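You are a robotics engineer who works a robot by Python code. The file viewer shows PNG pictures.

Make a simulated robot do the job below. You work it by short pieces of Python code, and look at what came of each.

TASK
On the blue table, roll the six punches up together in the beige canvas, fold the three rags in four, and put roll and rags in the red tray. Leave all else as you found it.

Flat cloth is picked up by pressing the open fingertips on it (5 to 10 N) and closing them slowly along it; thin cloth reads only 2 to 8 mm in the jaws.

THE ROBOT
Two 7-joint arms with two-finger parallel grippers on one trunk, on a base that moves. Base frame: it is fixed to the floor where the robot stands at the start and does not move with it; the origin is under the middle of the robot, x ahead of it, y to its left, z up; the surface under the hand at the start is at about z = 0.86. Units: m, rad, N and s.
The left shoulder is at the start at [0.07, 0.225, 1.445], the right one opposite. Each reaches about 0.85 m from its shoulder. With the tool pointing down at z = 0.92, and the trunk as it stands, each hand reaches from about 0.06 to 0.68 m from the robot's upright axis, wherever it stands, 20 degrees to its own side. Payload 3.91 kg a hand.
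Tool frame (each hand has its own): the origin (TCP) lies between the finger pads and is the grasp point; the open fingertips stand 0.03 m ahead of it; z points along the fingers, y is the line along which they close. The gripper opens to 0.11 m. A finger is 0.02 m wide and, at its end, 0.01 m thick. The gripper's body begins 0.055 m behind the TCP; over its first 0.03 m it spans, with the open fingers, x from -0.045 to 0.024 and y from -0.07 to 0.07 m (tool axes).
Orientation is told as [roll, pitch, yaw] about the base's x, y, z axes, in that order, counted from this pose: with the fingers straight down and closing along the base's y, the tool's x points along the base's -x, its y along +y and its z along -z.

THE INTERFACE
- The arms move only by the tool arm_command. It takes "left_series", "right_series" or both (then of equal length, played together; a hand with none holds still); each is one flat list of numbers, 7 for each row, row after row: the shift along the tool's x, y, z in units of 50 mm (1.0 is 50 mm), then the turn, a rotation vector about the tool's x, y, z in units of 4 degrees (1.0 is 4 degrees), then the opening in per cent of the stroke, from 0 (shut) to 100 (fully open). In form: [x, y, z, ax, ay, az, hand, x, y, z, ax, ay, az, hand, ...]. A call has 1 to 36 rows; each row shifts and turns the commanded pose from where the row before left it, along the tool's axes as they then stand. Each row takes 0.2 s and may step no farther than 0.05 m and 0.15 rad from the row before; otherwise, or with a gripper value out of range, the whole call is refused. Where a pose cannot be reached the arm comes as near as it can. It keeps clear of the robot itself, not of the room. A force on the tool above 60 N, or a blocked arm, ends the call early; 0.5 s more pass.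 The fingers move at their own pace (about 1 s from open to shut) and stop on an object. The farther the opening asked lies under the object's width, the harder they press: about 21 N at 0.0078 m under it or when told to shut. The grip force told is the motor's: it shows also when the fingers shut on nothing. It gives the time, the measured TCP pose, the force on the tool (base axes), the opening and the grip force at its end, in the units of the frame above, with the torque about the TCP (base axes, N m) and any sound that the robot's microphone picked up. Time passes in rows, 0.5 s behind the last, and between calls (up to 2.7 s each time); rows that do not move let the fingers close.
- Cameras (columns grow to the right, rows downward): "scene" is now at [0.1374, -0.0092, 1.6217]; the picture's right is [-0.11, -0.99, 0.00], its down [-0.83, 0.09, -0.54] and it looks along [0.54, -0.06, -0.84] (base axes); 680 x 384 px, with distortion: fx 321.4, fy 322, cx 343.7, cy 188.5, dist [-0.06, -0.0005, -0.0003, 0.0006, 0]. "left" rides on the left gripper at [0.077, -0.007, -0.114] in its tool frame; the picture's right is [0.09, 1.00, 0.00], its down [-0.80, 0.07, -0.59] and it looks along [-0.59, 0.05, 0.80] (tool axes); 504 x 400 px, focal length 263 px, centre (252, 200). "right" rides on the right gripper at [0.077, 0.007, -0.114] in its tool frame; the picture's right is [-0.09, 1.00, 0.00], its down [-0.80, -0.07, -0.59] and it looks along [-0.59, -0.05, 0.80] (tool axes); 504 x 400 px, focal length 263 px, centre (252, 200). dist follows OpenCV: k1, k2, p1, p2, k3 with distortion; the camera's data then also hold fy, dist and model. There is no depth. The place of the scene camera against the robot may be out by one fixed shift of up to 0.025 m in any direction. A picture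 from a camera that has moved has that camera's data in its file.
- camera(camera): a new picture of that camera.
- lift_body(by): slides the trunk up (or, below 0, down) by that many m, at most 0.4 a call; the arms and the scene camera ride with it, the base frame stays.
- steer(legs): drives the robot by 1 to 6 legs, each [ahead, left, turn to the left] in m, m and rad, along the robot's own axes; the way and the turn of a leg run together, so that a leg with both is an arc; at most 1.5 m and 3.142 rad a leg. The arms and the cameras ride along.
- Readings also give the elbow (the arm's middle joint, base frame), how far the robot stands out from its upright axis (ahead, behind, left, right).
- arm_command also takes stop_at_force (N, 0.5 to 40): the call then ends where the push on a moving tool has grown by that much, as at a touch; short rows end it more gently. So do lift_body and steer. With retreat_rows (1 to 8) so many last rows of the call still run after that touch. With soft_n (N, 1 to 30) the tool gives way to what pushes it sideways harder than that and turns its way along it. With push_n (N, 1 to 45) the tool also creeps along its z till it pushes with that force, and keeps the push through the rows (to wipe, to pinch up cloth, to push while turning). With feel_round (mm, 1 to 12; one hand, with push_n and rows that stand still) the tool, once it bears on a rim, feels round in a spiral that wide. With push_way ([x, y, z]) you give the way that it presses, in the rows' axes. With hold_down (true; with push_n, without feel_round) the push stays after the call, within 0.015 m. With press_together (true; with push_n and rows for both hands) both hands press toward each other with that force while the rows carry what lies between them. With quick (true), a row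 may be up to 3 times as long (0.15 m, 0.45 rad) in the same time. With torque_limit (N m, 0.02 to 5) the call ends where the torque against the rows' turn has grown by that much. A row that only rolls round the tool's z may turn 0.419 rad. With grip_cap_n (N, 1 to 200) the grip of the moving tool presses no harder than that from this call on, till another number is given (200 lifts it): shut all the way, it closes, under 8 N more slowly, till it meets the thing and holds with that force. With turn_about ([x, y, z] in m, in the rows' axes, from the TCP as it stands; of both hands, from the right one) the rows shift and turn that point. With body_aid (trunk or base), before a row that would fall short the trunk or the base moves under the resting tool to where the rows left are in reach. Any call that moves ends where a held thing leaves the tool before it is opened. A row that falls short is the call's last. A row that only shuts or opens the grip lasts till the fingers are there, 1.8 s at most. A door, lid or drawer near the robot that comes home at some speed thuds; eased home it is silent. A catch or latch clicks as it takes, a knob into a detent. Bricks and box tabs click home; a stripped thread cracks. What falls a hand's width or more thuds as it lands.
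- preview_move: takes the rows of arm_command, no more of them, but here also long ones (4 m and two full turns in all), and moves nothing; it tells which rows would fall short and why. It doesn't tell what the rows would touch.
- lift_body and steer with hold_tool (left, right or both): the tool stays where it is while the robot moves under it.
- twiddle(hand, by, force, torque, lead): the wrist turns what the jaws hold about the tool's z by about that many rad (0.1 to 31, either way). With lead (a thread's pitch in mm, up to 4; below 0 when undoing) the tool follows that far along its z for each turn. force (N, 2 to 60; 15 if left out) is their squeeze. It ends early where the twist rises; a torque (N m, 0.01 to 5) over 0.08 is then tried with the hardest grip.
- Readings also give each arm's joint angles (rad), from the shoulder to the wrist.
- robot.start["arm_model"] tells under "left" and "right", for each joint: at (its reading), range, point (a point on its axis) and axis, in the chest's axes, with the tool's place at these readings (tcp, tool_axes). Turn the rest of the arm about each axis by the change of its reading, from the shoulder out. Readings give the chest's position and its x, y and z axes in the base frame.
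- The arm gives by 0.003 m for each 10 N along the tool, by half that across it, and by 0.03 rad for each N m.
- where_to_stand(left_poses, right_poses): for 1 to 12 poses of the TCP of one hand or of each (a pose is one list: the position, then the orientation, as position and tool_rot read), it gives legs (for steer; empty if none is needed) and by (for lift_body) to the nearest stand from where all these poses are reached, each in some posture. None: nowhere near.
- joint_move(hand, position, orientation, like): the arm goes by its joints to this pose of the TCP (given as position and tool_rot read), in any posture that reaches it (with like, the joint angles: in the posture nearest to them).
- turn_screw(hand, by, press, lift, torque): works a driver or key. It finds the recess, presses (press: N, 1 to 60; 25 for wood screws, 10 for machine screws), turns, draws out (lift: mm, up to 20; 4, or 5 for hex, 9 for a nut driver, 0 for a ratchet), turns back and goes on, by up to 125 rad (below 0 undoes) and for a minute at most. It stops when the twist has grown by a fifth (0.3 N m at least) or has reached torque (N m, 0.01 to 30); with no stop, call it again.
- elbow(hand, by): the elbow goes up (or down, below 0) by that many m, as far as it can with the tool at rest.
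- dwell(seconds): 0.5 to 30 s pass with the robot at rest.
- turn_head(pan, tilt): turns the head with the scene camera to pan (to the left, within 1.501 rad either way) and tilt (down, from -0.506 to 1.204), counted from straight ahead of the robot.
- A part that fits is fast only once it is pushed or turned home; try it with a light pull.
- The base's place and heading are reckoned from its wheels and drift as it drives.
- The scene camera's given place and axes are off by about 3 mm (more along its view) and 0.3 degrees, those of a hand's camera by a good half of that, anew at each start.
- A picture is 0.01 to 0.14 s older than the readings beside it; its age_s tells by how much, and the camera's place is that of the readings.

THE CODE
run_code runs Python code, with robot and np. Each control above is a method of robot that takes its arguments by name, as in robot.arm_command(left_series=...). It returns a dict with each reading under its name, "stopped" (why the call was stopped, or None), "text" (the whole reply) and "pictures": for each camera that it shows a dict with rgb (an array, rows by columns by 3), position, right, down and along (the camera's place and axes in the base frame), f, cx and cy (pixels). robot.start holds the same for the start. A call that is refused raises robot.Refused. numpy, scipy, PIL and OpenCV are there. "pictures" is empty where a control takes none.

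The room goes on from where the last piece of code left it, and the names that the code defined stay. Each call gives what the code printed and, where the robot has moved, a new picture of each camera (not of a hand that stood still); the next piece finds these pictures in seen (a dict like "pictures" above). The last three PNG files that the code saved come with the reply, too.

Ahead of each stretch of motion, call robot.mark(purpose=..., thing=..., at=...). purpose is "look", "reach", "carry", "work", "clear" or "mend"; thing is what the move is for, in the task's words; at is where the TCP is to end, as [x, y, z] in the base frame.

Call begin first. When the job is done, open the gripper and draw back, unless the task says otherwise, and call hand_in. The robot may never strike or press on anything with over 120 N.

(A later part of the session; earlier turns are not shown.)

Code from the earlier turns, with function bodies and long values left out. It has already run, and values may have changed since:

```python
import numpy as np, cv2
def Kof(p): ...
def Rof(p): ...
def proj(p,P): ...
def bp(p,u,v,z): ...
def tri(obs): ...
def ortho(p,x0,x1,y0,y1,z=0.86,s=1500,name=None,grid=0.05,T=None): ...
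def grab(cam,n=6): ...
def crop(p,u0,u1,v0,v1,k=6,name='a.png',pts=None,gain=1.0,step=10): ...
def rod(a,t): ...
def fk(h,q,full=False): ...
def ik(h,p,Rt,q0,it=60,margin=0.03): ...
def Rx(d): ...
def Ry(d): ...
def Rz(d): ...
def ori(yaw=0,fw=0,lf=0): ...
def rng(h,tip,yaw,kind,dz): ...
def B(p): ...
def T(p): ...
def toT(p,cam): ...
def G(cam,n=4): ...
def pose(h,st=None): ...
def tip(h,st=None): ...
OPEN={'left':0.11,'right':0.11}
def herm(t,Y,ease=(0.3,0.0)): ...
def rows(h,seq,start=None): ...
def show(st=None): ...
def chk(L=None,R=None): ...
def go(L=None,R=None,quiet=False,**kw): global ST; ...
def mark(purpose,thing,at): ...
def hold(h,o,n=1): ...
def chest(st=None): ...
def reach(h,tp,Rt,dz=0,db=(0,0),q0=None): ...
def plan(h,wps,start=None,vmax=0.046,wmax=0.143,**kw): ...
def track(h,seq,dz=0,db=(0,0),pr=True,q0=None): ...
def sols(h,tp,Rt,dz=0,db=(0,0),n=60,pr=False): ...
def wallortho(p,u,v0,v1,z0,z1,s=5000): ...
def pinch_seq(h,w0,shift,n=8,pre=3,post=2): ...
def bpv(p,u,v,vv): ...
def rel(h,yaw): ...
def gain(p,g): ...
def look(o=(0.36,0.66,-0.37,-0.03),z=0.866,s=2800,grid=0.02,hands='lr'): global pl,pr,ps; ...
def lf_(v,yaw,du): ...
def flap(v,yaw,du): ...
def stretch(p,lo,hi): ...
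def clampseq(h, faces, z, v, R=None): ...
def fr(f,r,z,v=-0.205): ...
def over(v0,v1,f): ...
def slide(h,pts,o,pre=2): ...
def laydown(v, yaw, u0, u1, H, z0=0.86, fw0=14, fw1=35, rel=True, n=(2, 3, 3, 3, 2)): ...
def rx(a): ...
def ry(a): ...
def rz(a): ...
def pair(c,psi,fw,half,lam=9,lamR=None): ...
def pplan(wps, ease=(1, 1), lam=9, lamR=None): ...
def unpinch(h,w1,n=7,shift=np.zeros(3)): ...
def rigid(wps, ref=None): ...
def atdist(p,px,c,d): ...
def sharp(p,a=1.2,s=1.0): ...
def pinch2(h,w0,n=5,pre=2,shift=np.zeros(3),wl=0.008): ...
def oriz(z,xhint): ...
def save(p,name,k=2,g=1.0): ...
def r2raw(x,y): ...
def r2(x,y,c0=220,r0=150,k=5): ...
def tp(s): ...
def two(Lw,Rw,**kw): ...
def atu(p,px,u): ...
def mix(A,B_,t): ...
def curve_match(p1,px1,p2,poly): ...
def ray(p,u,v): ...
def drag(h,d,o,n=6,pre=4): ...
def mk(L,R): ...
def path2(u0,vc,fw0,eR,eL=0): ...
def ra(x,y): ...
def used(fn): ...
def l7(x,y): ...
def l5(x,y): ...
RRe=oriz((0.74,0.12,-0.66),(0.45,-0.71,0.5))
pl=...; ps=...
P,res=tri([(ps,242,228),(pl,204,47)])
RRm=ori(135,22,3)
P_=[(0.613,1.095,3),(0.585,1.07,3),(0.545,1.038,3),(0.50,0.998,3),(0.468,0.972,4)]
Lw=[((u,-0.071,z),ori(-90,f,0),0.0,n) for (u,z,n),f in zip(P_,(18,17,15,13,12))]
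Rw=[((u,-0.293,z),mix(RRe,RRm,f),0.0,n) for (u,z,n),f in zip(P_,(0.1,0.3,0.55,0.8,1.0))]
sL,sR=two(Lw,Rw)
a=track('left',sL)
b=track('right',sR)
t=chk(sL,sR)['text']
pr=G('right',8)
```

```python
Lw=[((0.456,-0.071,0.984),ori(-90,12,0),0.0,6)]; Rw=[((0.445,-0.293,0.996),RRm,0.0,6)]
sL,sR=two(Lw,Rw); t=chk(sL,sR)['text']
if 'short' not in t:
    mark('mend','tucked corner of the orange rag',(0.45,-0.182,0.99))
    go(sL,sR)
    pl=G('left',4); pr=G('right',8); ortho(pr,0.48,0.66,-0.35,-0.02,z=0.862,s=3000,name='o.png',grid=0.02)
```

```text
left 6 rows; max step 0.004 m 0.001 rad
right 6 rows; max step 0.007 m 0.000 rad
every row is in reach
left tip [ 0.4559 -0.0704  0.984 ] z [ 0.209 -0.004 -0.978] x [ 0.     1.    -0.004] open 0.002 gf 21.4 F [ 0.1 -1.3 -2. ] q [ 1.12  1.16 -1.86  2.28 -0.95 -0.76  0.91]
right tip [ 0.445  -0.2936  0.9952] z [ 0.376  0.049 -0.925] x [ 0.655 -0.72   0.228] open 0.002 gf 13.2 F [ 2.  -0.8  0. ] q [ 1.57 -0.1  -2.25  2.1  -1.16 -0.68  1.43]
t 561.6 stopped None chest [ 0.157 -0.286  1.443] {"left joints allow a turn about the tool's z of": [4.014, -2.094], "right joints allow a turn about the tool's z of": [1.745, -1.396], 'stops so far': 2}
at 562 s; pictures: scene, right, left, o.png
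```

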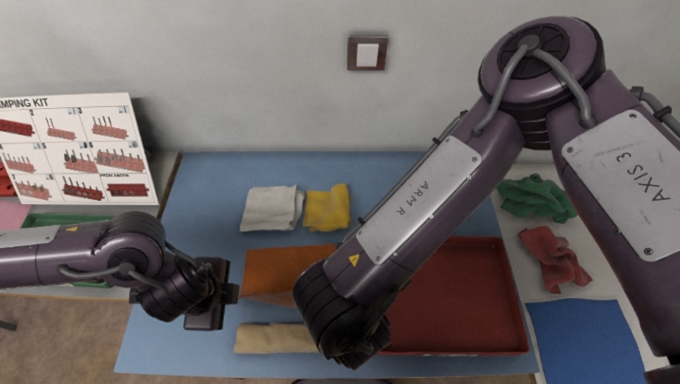

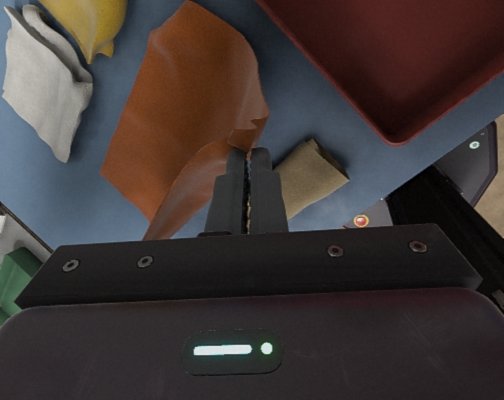

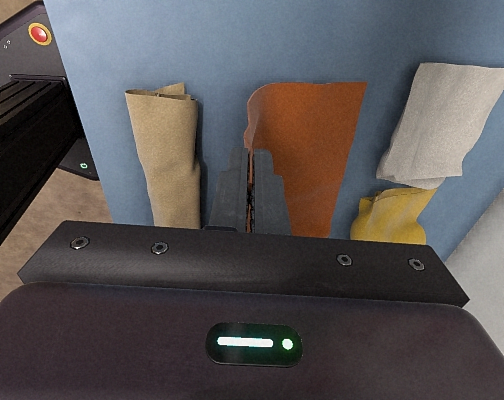

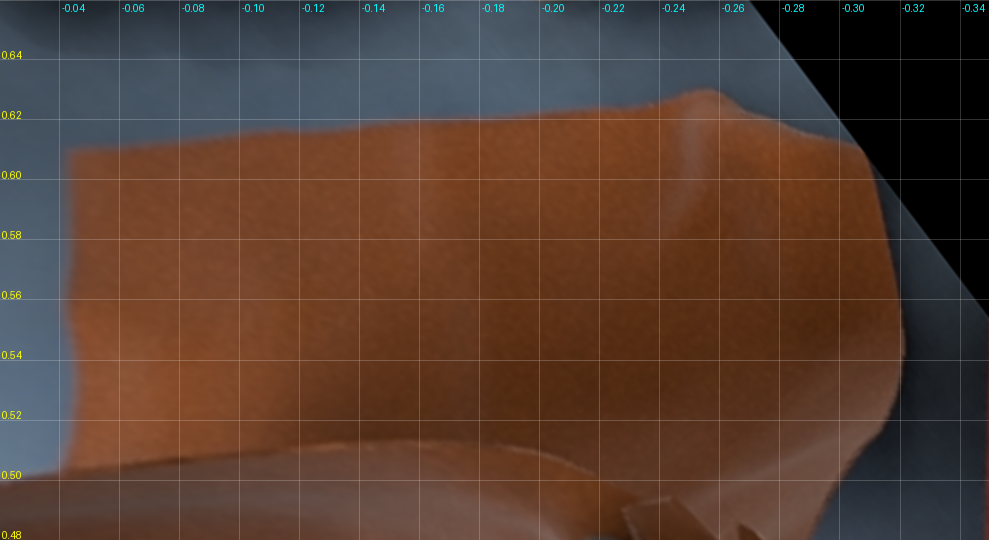

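```python
print(bp(pl,365,81.5,0.862).round(4))
RRf=ori(139,0,0)
Lw=[((0.49,-0.066,0.968),ori(-90,6,0),0.0,4),((0.53,-0.061,0.94),ori(-88,-4,0),0.0,4),((0.558,-0.057,0.90),ori(-86,-12,0),0.0,4),((0.565,-0.056,0.872),ori(-86,-14,0),0.0,3)]
Rw=[((0.50,-0.287,0.972),mix(RRm,RRf,0.3),0.0,4),((0.545,-0.280,0.94),mix(RRm,RRf,0.7),0.0,4),((0.575,-0.274,0.90),mix(RRm,RRf,0.95),0.0,4),((0.582,-0.273,0.870),RRf,0.0,3)]
sL,sR=two(Lw,Rw); a=track('left',sL); b=track('right',sR); print(np.linalg.norm(tp(sL)-tp(sR),axis=1).round(3))
t=chk(sL,sR)['text']
if 'short' not in t and min(a[:,5].min(),b[:,5].min())>-1.55:
    mark('work','fold the orange rag in half',(0.573,-0.165,0.871))
    go(sL,sR)
    look((0.42,0.74,-0.36,0.02),z=0.864,s=2400)
```

```text
[ 0.6018 -0.0471  0.862 ]
left min J6 -0.70 max err 0.2 last [ 1.11  0.59 -1.82  1.21 -1.16 -0.05  0.7   0.22]
right min J6 -0.64 max err 0.2 last [ 1.36 -0.11 -2.37  1.17 -0.77  0.07  0.55  0.2 ]
[0.223 0.222 0.222 0.221 0.221 0.22  0.22  0.22  0.219 0.218 0.218 0.218 0.218 0.218 0.218]
left 15 rows; max step 0.014 m 0.048 rad
right 15 rows; max step 0.018 m 0.043 rad
every row is in reach
left tip [ 0.5644 -0.0557  0.8716] z [-0.241  0.004 -0.97 ] x [-0.066  0.998  0.021] open 0.002 gf 21.0 F [-0.1  0.6 -0.2] q [ 1.09  0.6  -1.8   1.23 -1.17 -0.07  0.7 ]
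right tip [ 0.5818 -0.2728  0.8694] z [-0.     0.003 -1.   ] x [ 0.752 -0.659 -0.002] open 0.002 gf 13.7 F [ 0.  -0.8  1.6] q [ 1.25 -0.02 -2.15  1.15 -0.92 -0.08  0.39]
t 565.0 stopped None chest [ 0.159 -0.287  1.444] {"left joints allow a turn about the tool's z of": [4.014, -2.443], "right joints allow a turn about the tool's z of": [5.061, -3.665], 'stops so far': 2}
at 565 s; pictures: scene, right, left, o.png, l.png, r.png
```

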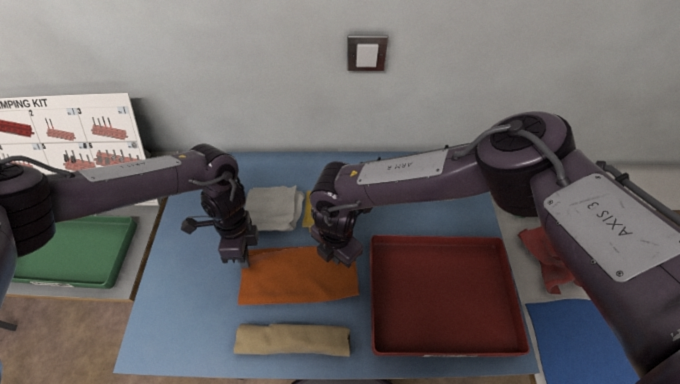

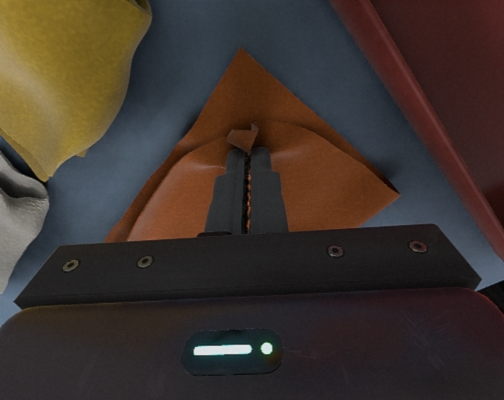

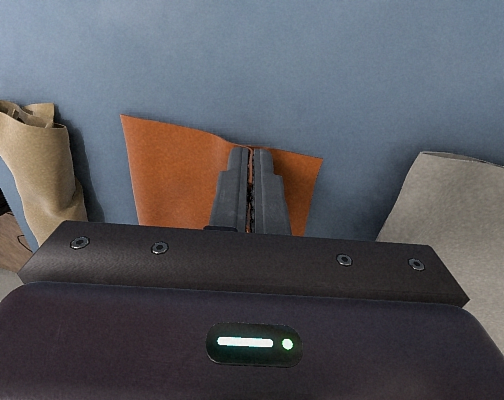

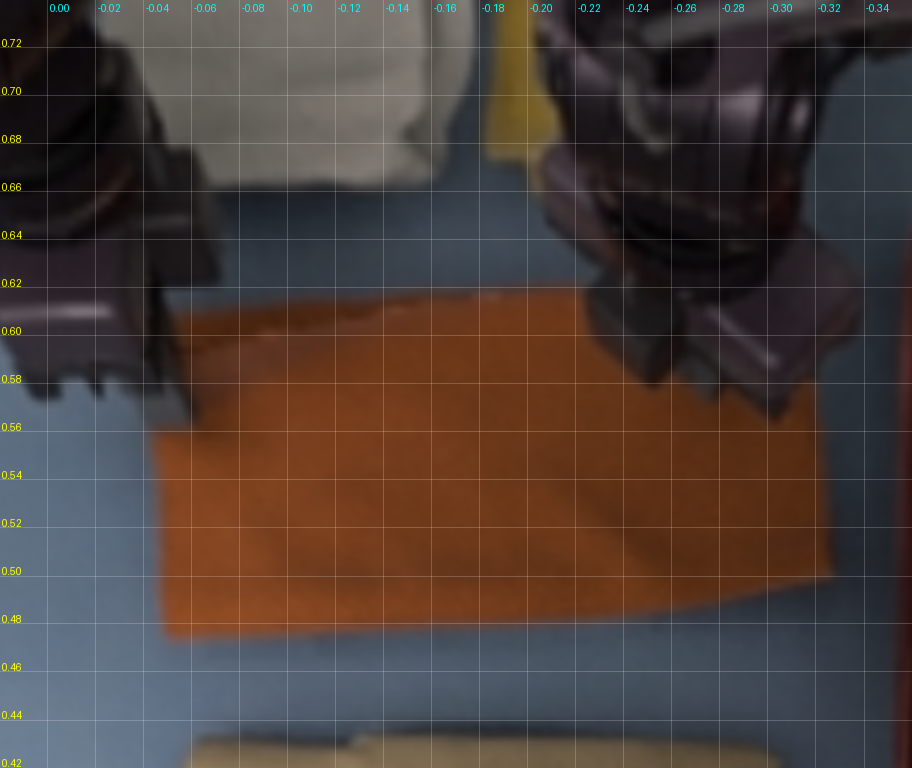

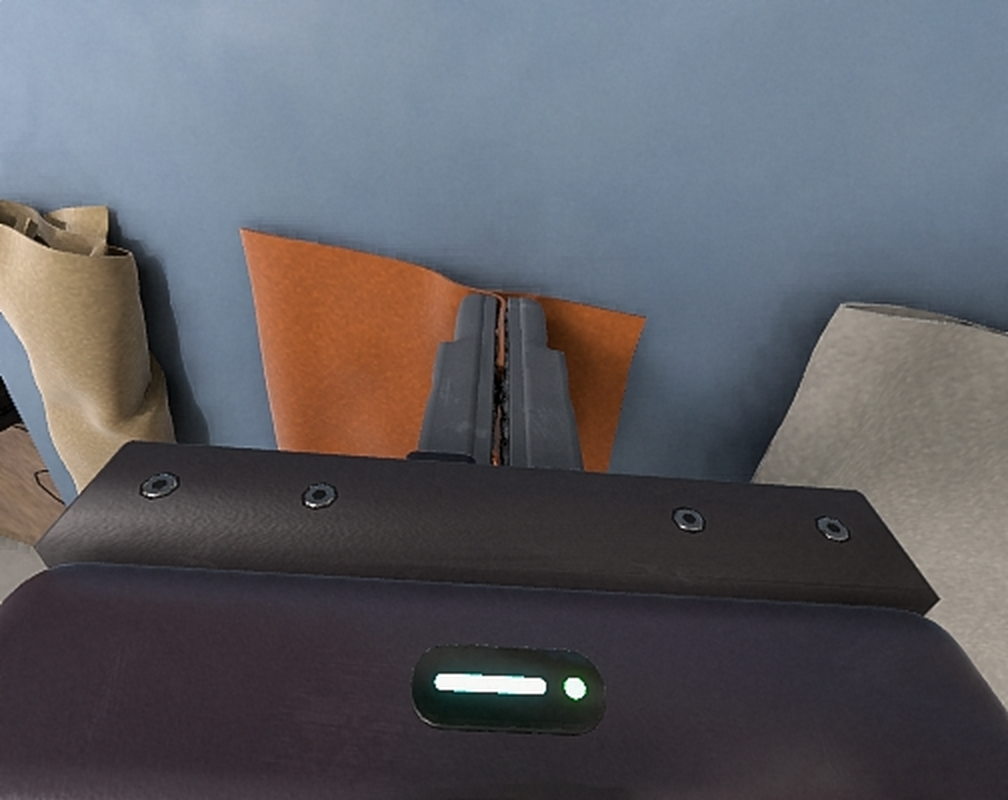

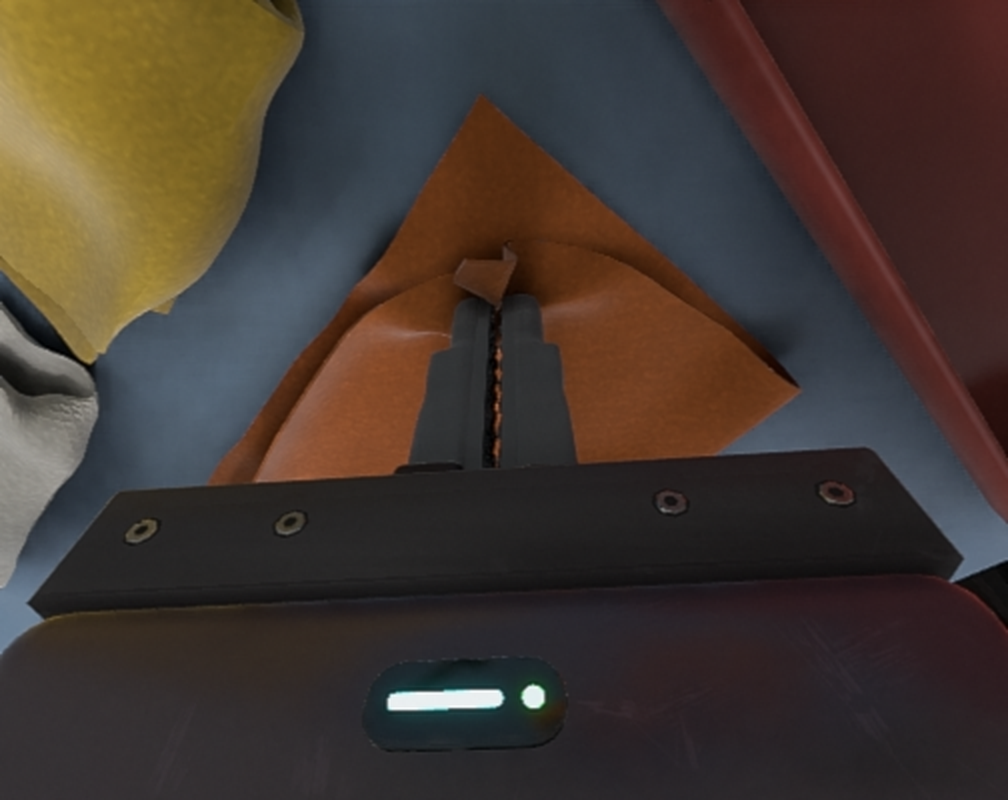

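```python
print(bp(pr,241,47.5,0.862).round(4))
Lw=[((0.563,-0.056,0.870),ori(-86,-14,0),0.0,2),((0.566,-0.056,0.872),ori(-86,-12,0),0.016,3),((0.597,-0.054,0.873),ori(-86,-8,0),0.018,3),((0.61,-0.04,0.945),ori(-110,-3,-6),0.035,5),((0.61,-0.05,0.975),ori(-170,0,-8),0.05,9)]
Rw=[((0.584,-0.279,0.868),RRf,0.0,2),((0.584,-0.279,0.867),RRf,0.034,3),((0.586,-0.281,0.885),RRf,0.04,3),((0.575,-0.295,0.945),ori(112,2,0),0.045,5),((0.55,-0.32,0.975),ori(45,8,0),0.05,9)]
sL,sR=two(Lw,Rw); _=track('left',sL); _=track('right',sR); print(len(sL))
t=chk(sL,sR)['text']
if 'short' not in t:
    mark('clear','half-folded orange rag',(0.58,-0.18,0.975))
    go(sL,sR)
    look((0.42,0.74,-0.36,0.02),z=0.864,s=2400,hands='l')
    ortho(pl,0.46,0.65,-0.34,-0.02,z=0.864,s=3200,name='a.png',grid=0.02)
```

```text
[ 0.628  -0.3121  0.862 ]
left min J6 -0.11 max err 0.2 last [ 1.41  0.89 -1.95  1.64 -0.98 -0.03 -0.67  0.11]
right min J6 -0.51 max err 0.3 last [ 1.23  0.36 -1.78  1.73 -1.26 -0.51  2.12  0.24]
23
left 23 rows; max step 0.021 m 0.116 rad
right 23 rows; max step 0.015 m 0.130 rad
every row is in reach
left tip [ 0.6097 -0.0498  0.9749] z [-0.002 -0.136 -0.991] x [ 0.985  0.172 -0.026] open 0.0501 gf 0.1 F [ 0.   0.4 -2. ] q [ 1.42  0.89 -1.96  1.65 -0.98 -0.03 -0.66]
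right tip [ 0.5503 -0.3198  0.9757] z [ 0.138  0.    -0.99 ] x [-0.7   -0.707 -0.098] open 0.0501 gf 0.0 F [ 1.3  0.3 -0.4] q [ 1.22  0.36 -1.77  1.74 -1.26 -0.51  2.13]
t 570.8 stopped None chest [ 0.158 -0.287  1.444] {"left joints allow a turn about the tool's z of": [2.443, -3.84], "right joints allow a turn about the tool's z of": [0.873, -5.585], 'stops so far': 2}
at 571 s; pictures: scene, right, left, o.png, l.png, a.png
```

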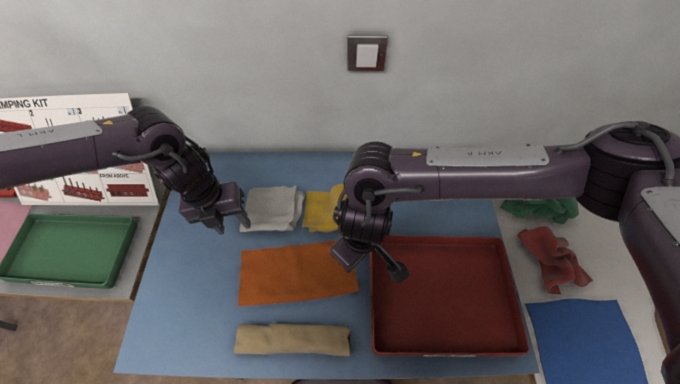

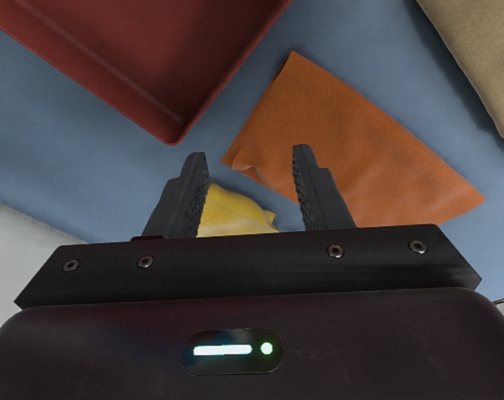

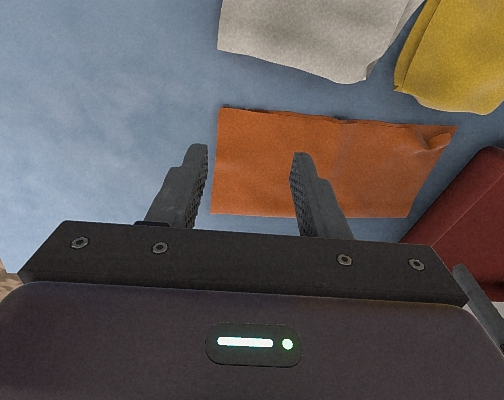

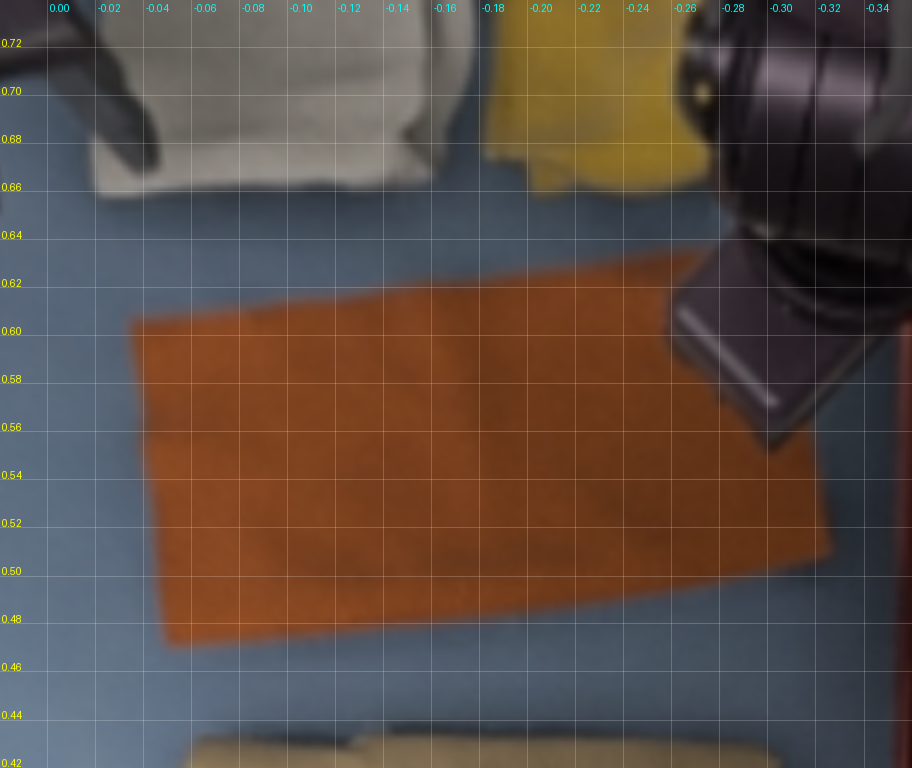

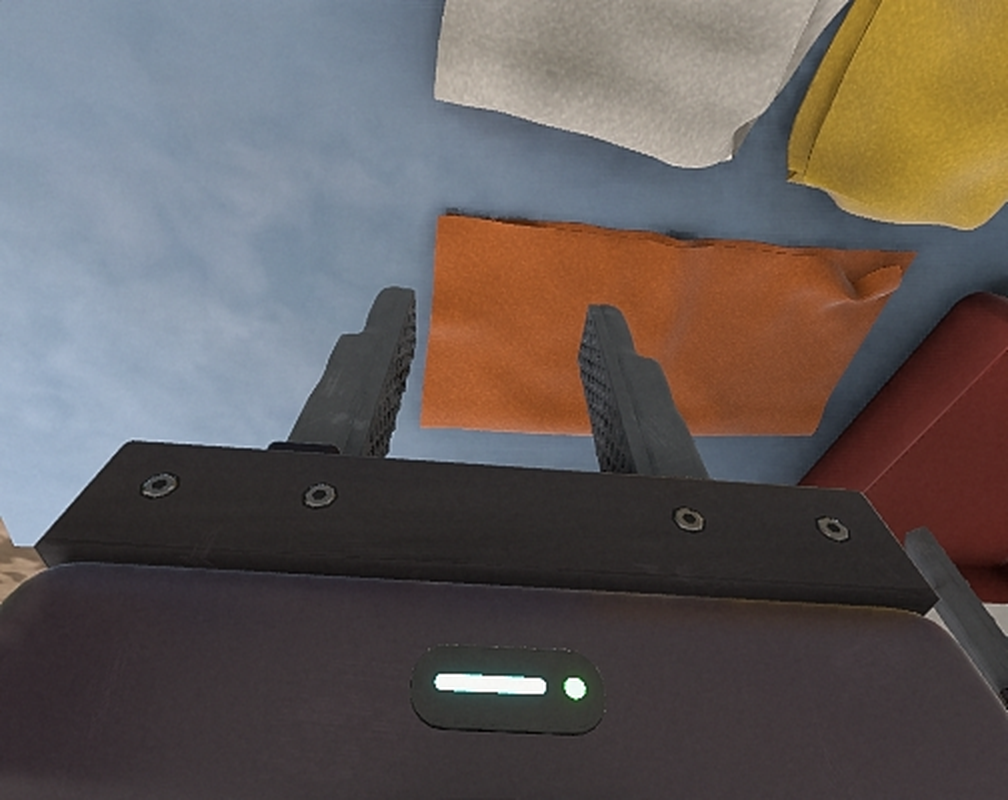

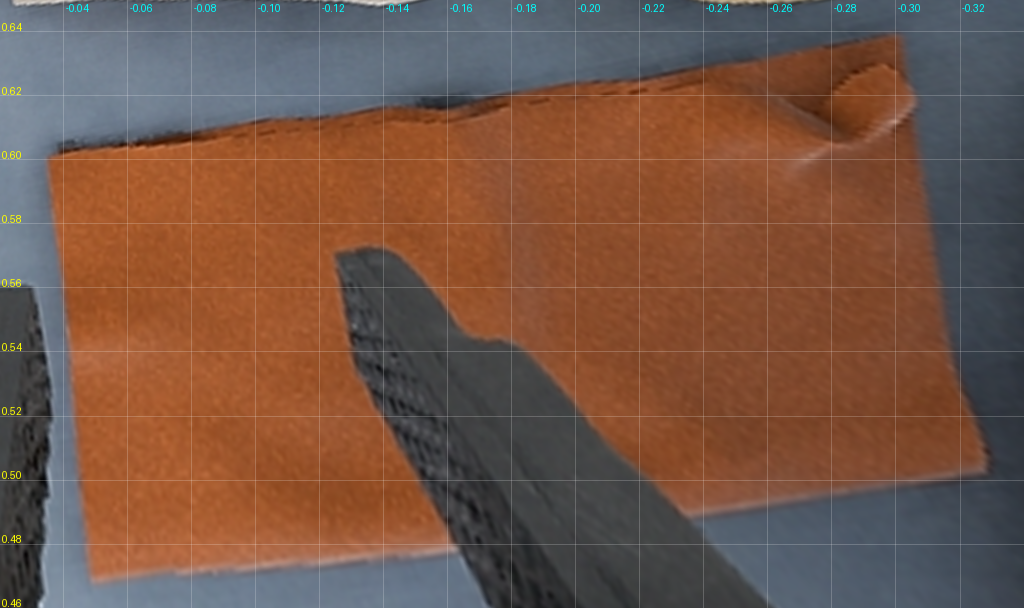

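```python
RLp=rz(7.5)@ori(-180,-6,0); RRp=rz(7.5)@ori(0,7,0)
pa=np.array((0.598,-0.1718,0.8705)); pb=np.array((0.4995,-0.1847,0.872))
Lw=[(pa+(0.006,0.035,0.055),rz(7.5)@ori(-180,-5,-3),0.054,4),(pa+(0.001,0,0.018),RLp,0.054,3),(pa,RLp,0.054,2)]
Rw=[(pb+(-0.002,-0.043,0.058),rz(7.5)@ori(10,8,0),0.054,4),(pb+(-0.001,0,0.02),RRp,0.054,3),(pb,RRp,0.054,2)]
sL,sR=two(Lw,Rw); _=track('left',sL); _=track('right',sR); t=chk(sL,sR)['text']
if 'short' not in t:
    mark('reach','middle line of the half-folded orange rag',(0.549,-0.178,0.87))
    go(sL,sR,quiet=True)
    mark('work','pinch the middle line of the orange rag',(0.549,-0.178,0.862))
    go(pinch2('left',0.054,n=8,pre=6),pinch2('right',0.054,n=8,pre=6),push_n=10)
    look((0.42,0.74,-0.36,0.02),z=0.864,s=2400)
```

```text
left min J6 -0.05 max err 0.2 last [ 1.2   0.33 -2.    1.2  -1.   -0.05 -0.53  0.12]
right min J6 -0.66 max err 0.2 last [ 0.93 -0.09 -1.79  1.19 -1.1  -0.64  2.64  0.2 ]
left 9 rows; max step 0.029 m 0.031 rad
right 9 rows; max step 0.033 m 0.135 rad
every row is in reach
left tip [ 0.5979 -0.1729  0.8638] z [-0.104 -0.019 -0.994] x [ 0.985  0.137 -0.106] open 0.0087 gf 4.2 F [-0.1  0.6 10.1] q [ 1.18  0.33 -1.98  1.18 -0.99 -0.06 -0.55]
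right tip [ 0.4999 -0.1842  0.8628] z [ 0.124  0.019 -0.992] x [-0.983 -0.133 -0.126] open 0.0036 gf 21.0 F [ 0.8 -0.5 10.2] q [ 0.9  -0.09 -1.78  1.16 -1.07 -0.66  2.59]
t 583.4 stopped None chest [ 0.156 -0.288  1.445] {'left_mean force': [-0.1, 0.19, 9.62], 'right_mean force': [0.31, -0.17, 9.32], "left joints allow a turn about the tool's z of": [2.793, -5.411], "right joints allow a turn about the tool's z of": [2.443, -2.094], 'stops so far': 2}
at 583 s; pictures: scene, right, left, o.png, l.png, r.png
```

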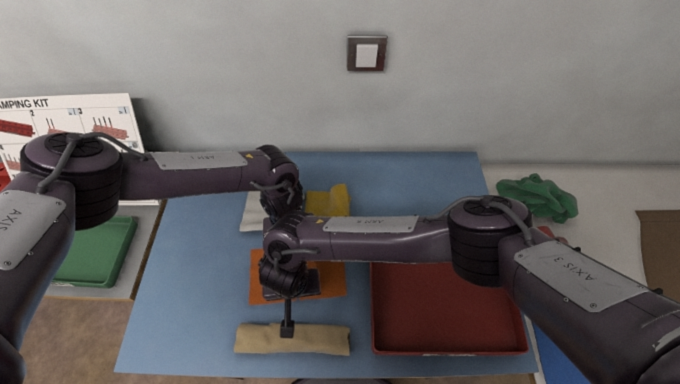

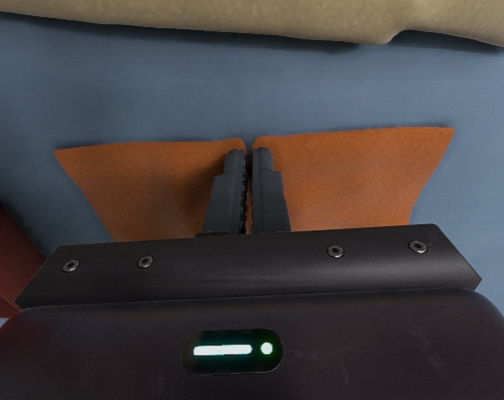

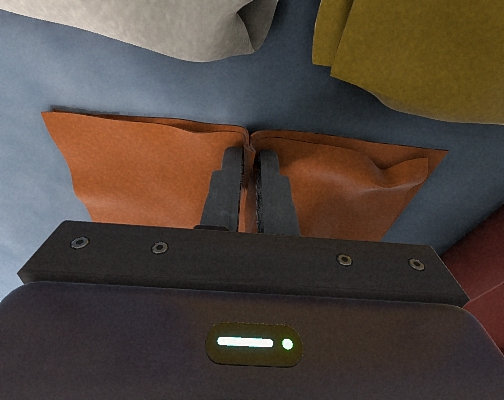

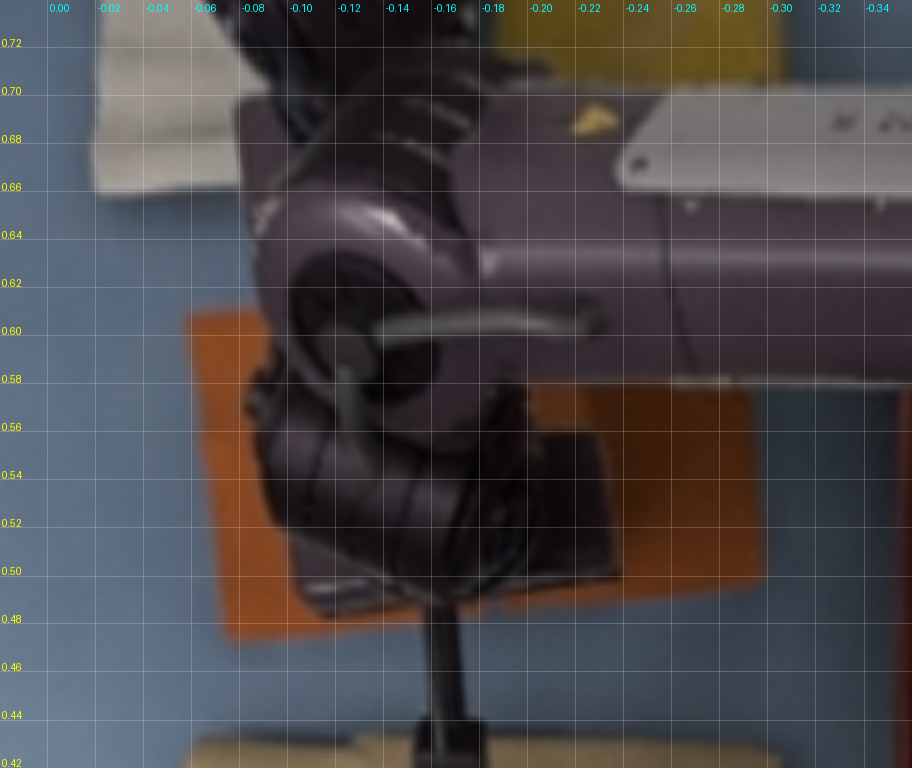

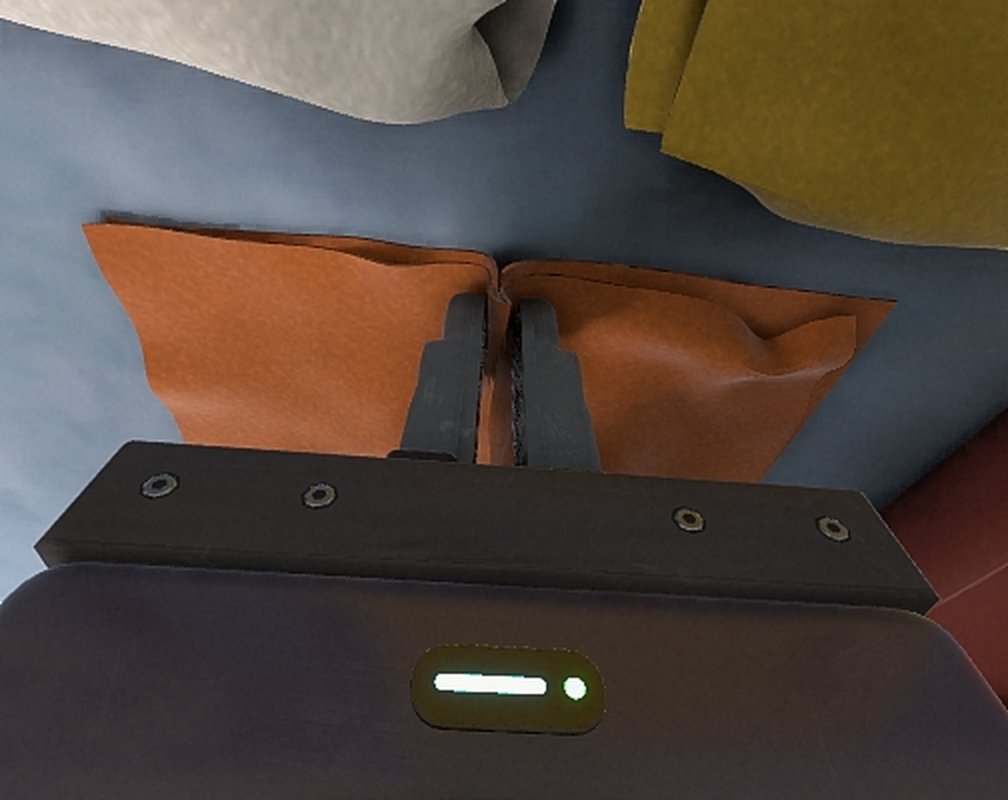

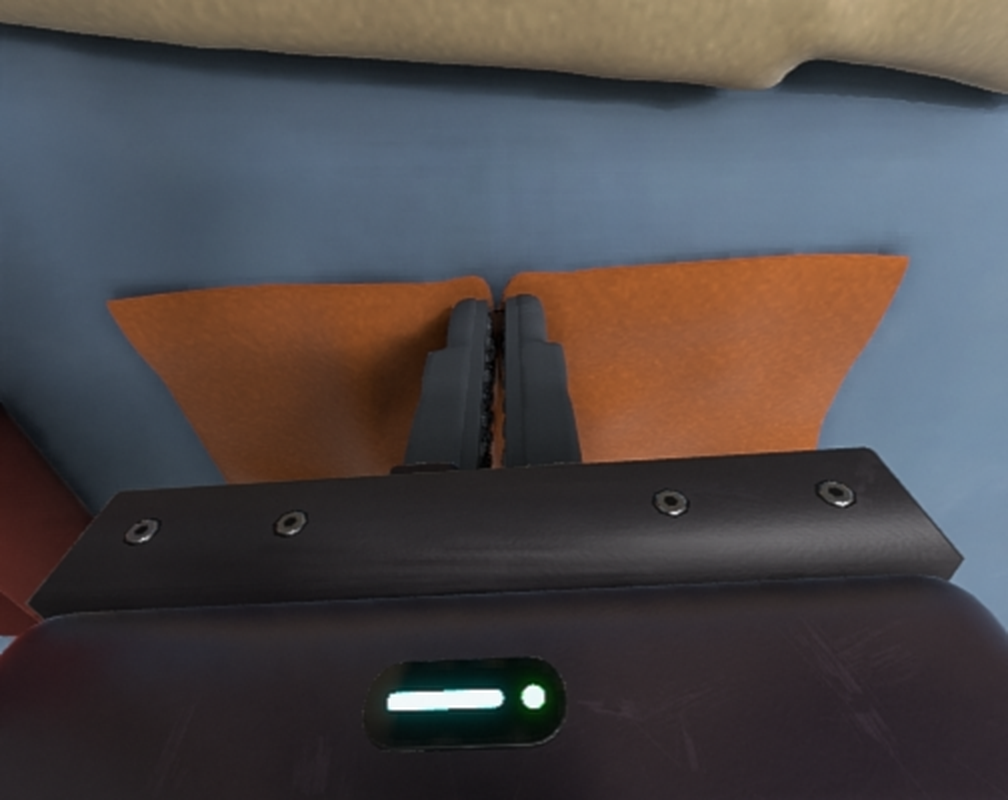

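```python
show()
REF=(tip('left'),pose('left')[1],tip('right'),pose('right')[1]); c0=(REF[0]+REF[2])/2
d_=REF[0]-REF[2]; psi0=np.degrees(np.arctan2(d_[1],d_[0])); D=90-psi0
print(c0,psi0,D)
look(o=(0.32,0.93,-0.70,0.2),z=0.86,s=1000,hands='lr')
```

```text
left tip [ 0.5979 -0.1729  0.8638] z [-0.104 -0.019 -0.994] x [ 0.985  0.137 -0.106] open 0.0087 gf 4.2 F [-0.1  0.6 10.1] q [ 1.18  0.33 -1.98  1.18 -0.99 -0.06 -0.55]
right tip [ 0.4999 -0.1842  0.8628] z [ 0.124  0.019 -0.992] x [-0.983 -0.133 -0.126] open 0.0036 gf 21.0 F [ 0.8 -0.5 10.2] q [ 0.9  -0.09 -1.78  1.16 -1.07 -0.66  2.59]
t 583.4 stopped None chest [ 0.156 -0.288  1.445] {'left_mean force': [-0.1, 0.19, 9.62], 'right_mean force': [0.31, -0.17, 9.32], "left joints allow a turn about the tool's z of": [2.793, -5.411], "right joints allow a turn about the tool's z of": [2.443, -2.094], 'stops so far': 2}
[ 0.54890247 -0.17856722  0.86330332] 6.588163411555264 83.41183658844474
at 583 s; pictures: o.png, l.png, r.png
```

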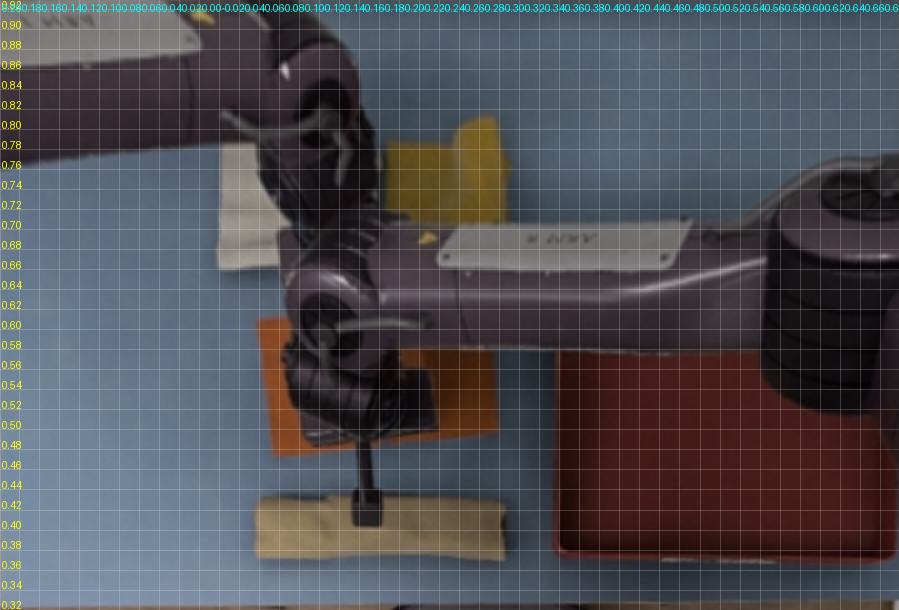

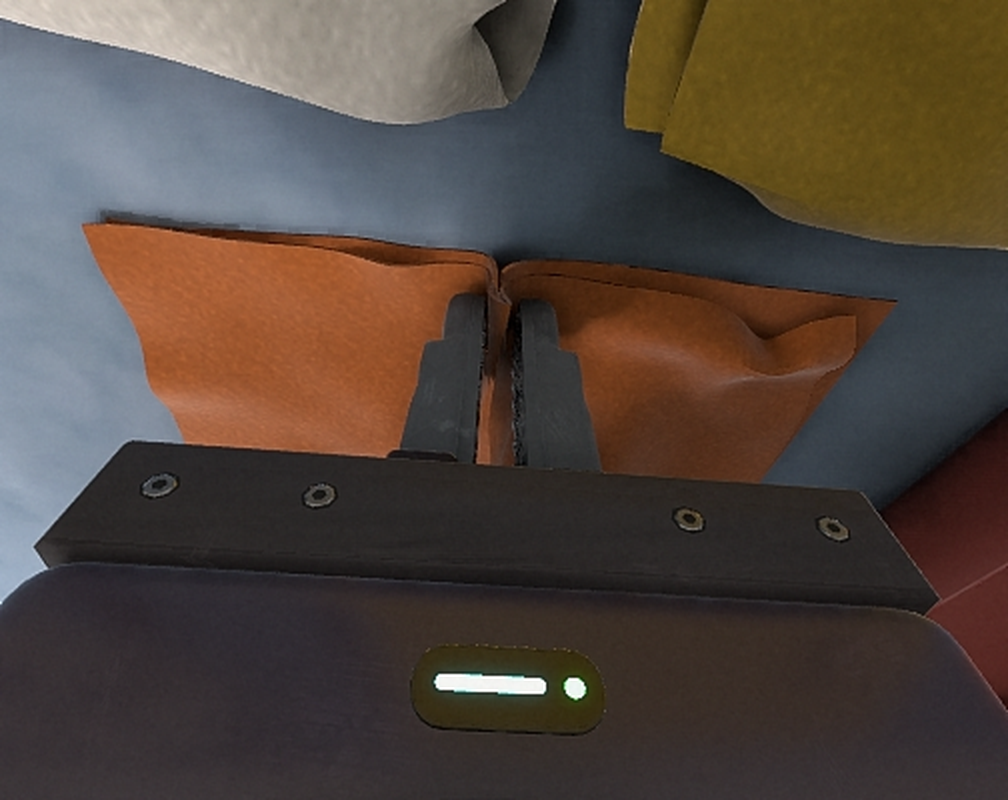

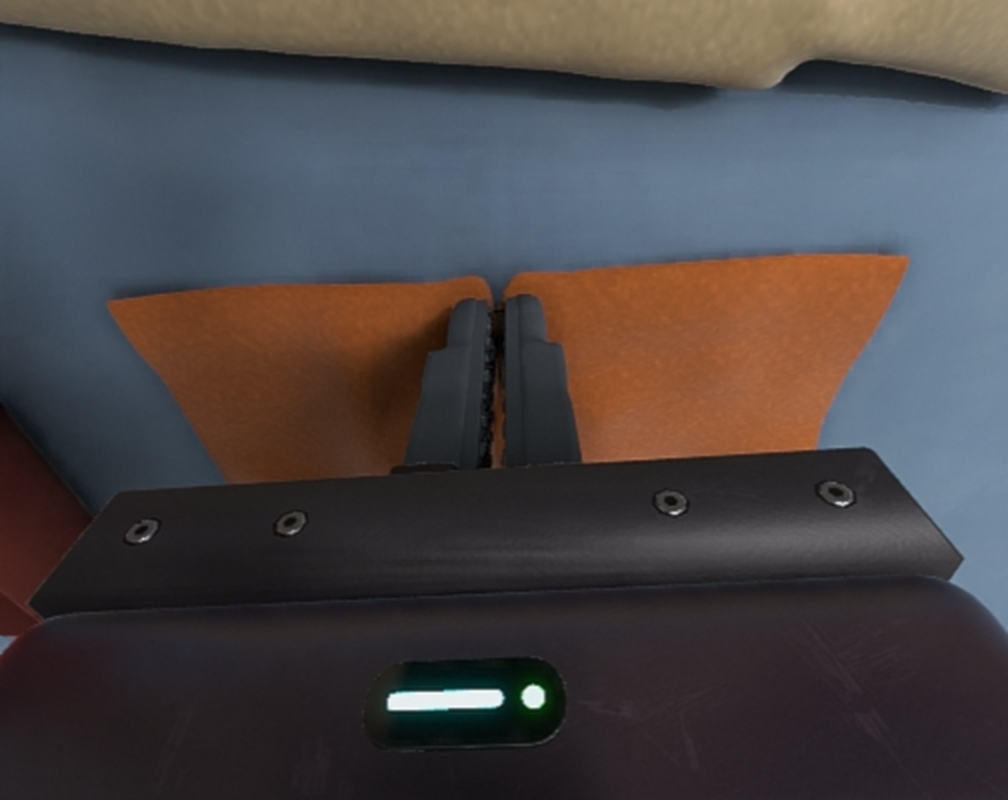

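```python
print(OPEN)
cT=np.array([0.62,-0.24,0.997])
W1=[(c0+np.array([0,0,.03]),0,0,0,0.0,3,0,0),(c0+np.array([.01,0,.14]),10,0,0,0.0,5,0,0)]
W2=[(np.array([0.585,-0.205,1.005]),45,10,0,0.0,6,0,0),(cT,D,27,0,0.0,7,0,0)]
lay=[(-.025,.982,29),(-.059,.958,31),(-.09,.924,33),(-.113,.892,35),(-.125,.877,35)]
W3=[(np.array([cT[0]+du,cT[1],z]),D,f,0,0.0,3,0,0) for du,z,f in lay]
Lw,Rw=rigid(W1+W2+W3,REF)
sL,sR=two(Lw,Rw)
t=chk(sL,sR)['text']
for h,s in (('left',sL),('right',sR)):
    tr=track(h,s,pr=False)
    try:
        tr=np.array(tr); print(h,tr.shape, tr[:,5].min())
    except Exception as e: print(e)
print(len(sL))
```

```text
{'left': np.float64(0.0), 'right': np.float64(0.0)}
left 36 rows; max step 0.029 m 0.132 rad
right 36 rows; max step 0.029 m 0.132 rad
every row is in reach
left (36, 8) -1.0699882409496657
right (36, 8) -1.1095501213359273
36
at 583 s; pictures: scene
```

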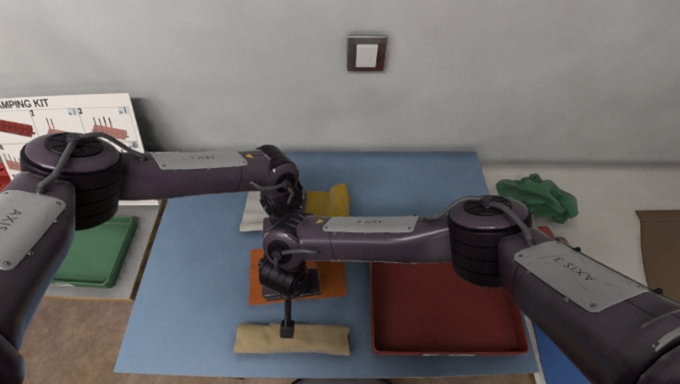

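```python
ST=robot.dwell(seconds=0.5); show()
```

```text
left tip [ 0.5979 -0.1729  0.8638] z [-0.104 -0.019 -0.994] x [ 0.985  0.137 -0.106] open 0.0087 gf 4.7 F [-0.1  0.5 10.1] q [ 1.18  0.33 -1.98  1.18 -0.99 -0.06 -0.55]
right tip [ 0.4999 -0.1842  0.8628] z [ 0.124  0.019 -0.992] x [-0.983 -0.133 -0.126] open 0.0036 gf 20.9 F [ 0.6 -0.6 10.1] q [ 0.9  -0.09 -1.78  1.16 -1.07 -0.66  2.59]
t 583.9 stopped None chest [ 0.156 -0.288  1.445] {'left_mean force': [-0.29, 0.41, 10.08], 'right_mean force': [0.8, -0.27, 10.18], 'stops so far': 2}
at 584 s; pictures: scene
```

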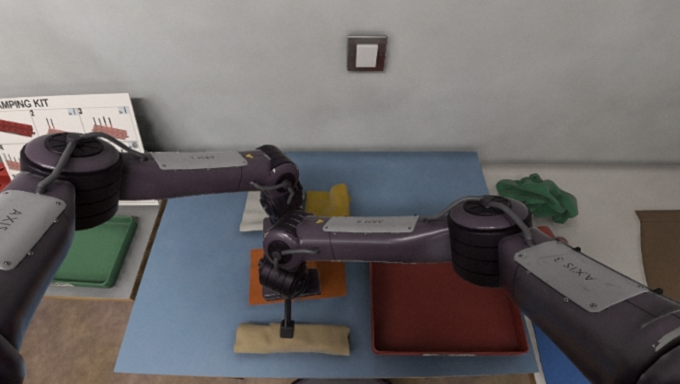

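```python
mark('reach','orange rag',c0)
r_=robot.arm_command(left_series=[0,0,0,0,0,0,0]*2,right_series=[0,0,0,0,0,0,0]*2)
ST=r_; show(); print(r_['text'][:900])
```

```text
left tip [ 0.5979 -0.1729  0.8638] z [-0.104 -0.019 -0.994] x [ 0.985  0.137 -0.106] open 0.0087 gf 4.9 F [-0.2  0.4 10.1] q [ 1.18  0.33 -1.98  1.18 -0.99 -0.06 -0.55]
right tip [ 0.4999 -0.1842  0.8628] z [ 0.124  0.019 -0.992] x [-0.983 -0.133 -0.126] open 0.0036 gf 20.9 F [ 0.6 -0.4 10.1] q [ 0.9  -0.09 -1.78  1.16 -1.07 -0.66  2.59]
t 584.4 stopped None chest [ 0.156 -0.288  1.445] {'left_mean force': [-0.29, 0.41, 10.08], 'right_mean force': [0.8, -0.25, 10.17], "left joints allow a turn about the tool's z of": [2.793, -5.411], "right joints allow a turn about the tool's z of": [2.443, -2.094], 'stops so far': 2}
time: 584.4
left_position: [0.6236, 0.0447, 0.8936]
left_tool_rot: [0.005, -0.106, -2.653]
left_force: [-0.3, 0.3, 10.1]
left_mean force: [-0.29, 0.41, 10.08]
left_wrist_torque: [-0.08, 0.26, 0.4]
left_opening: 0.0087
left_finger_force: 4.9
left_joint angles: [1.178, 0.326, -1.977, 1.178, -0.993, -0.059, -0.55]
left_elbow: [0.451, 0.183, 1.326]
right_position: [0.5295, -0.003, 0.8926]
right_tool_rot: [0.002, -0.126, 0.485]
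right_force: [0.7, -0.2, 10.1]
right_mean force: [0.8, -0.25, 10.17]
right_wrist_torque: [-0.1, 0.13, -0.05]
right_opening: 0.0036
right_finger_force: 20.9
right_joint angles: [0.897, -0.087, -1.784, 1.161, -1.066, -0.661, 2.594]
right_elbow: [0.585, -0.283, 1.256]
left joints allow a turn about the tool's z of: [2.793, -5.411]
right joints allow a turn about the tool's z of: [2.443, -2.094]
trunk travel left (down, up): [-0.939, 0.001]
robot x, y, heading: [0.2391, -0
at 584 s; pictures: scene
```

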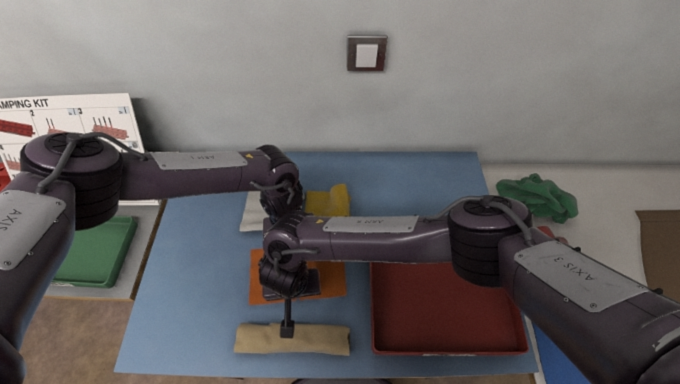

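```python
r_=robot.arm_command(left_series=[0,0,0,0,0,0,0]*2,right_series=[0,0,0,0,0,0,0]*2,grip_cap_n=200)
ST=r_; show()
pl=G('left',1); crop(pl,150,100,350,260,5,'l.png') if False else None
from PIL import Image
Image.fromarray(pl['rgb'][100:260,150:350]).resize((1000,800),Image.BICUBIC).save('l.png')
```

```text
left tip [ 0.5979 -0.1729  0.8638] z [-0.104 -0.019 -0.994] x [ 0.985  0.137 -0.106] open 0.0087 gf 4.5 F [-0.2  0.5 10. ] q [ 1.18  0.33 -1.98  1.18 -0.99 -0.06 -0.55]
right tip [ 0.4999 -0.1842  0.8628] z [ 0.124  0.019 -0.992] x [-0.983 -0.133 -0.126] open 0.0036 gf 21.4 F [ 0.6 -0.6 10.1] q [ 0.9  -0.09 -1.78  1.16 -1.07 -0.66  2.59]
t 584.9 stopped None chest [ 0.156 -0.288  1.445] {'left_mean force': [-0.29, 0.41, 10.07], 'right_mean force': [0.78, -0.25, 10.17], "left joints allow a turn about the tool's z of": [2.793, -5.411], "right joints allow a turn about the tool's z of": [2.443, -2.094], 'stops so far': 2}
at 585 s; pictures: scene, l.png
```

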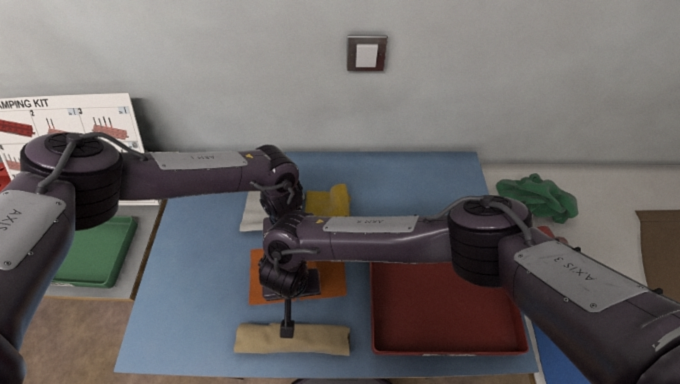

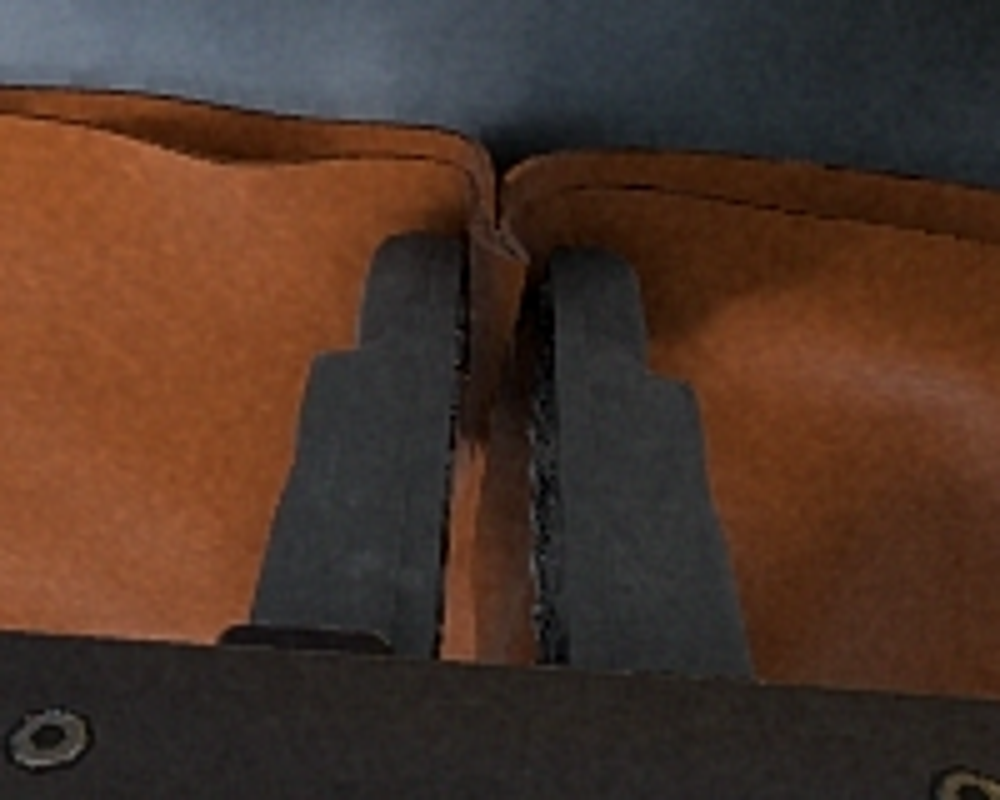

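```python
r_=robot.arm_command(left_series=[0,0,0,0,0,0,3.7]*2+[0,0,0,0,0,0,0]*2,right_series=[0,0,0,0,0,0,0]*4)
ST=r_; show()
pl=G('left',1)
Image.fromarray(pl['rgb'][100:260,150:350]).resize((1000,800),Image.BICUBIC).save('l.png')
```

```text
left tip [ 0.5976 -0.1736  0.8648] z [-0.111 -0.022 -0.994] x [ 0.984  0.135 -0.113] open 0.0051 gf 21.4 F [-1.9 -0.4 -0.3] q [ 1.18  0.33 -1.98  1.18 -1.   -0.06 -0.55]
right tip [ 0.5    -0.1843  0.8627] z [ 0.122  0.019 -0.992] x [-0.983 -0.135 -0.124] open 0.0036 gf 21.0 F [ 0.   0.1 10.6] q [ 0.9  -0.09 -1.78  1.16 -1.07 -0.66  2.59]
t 587.5 stopped None chest [ 0.157 -0.287  1.444] {'left_mean force': [-0.91, -0.44, -0.45], 'right_mean force': [-0.07, 0.06, 10.5], "left joints allow a turn about the tool's z of": [2.793, -2.793], "right joints allow a turn about the tool's z of": [2.618, -2.094], 'stops so far': 2}
at 588 s; pictures: scene, left, l.png
```

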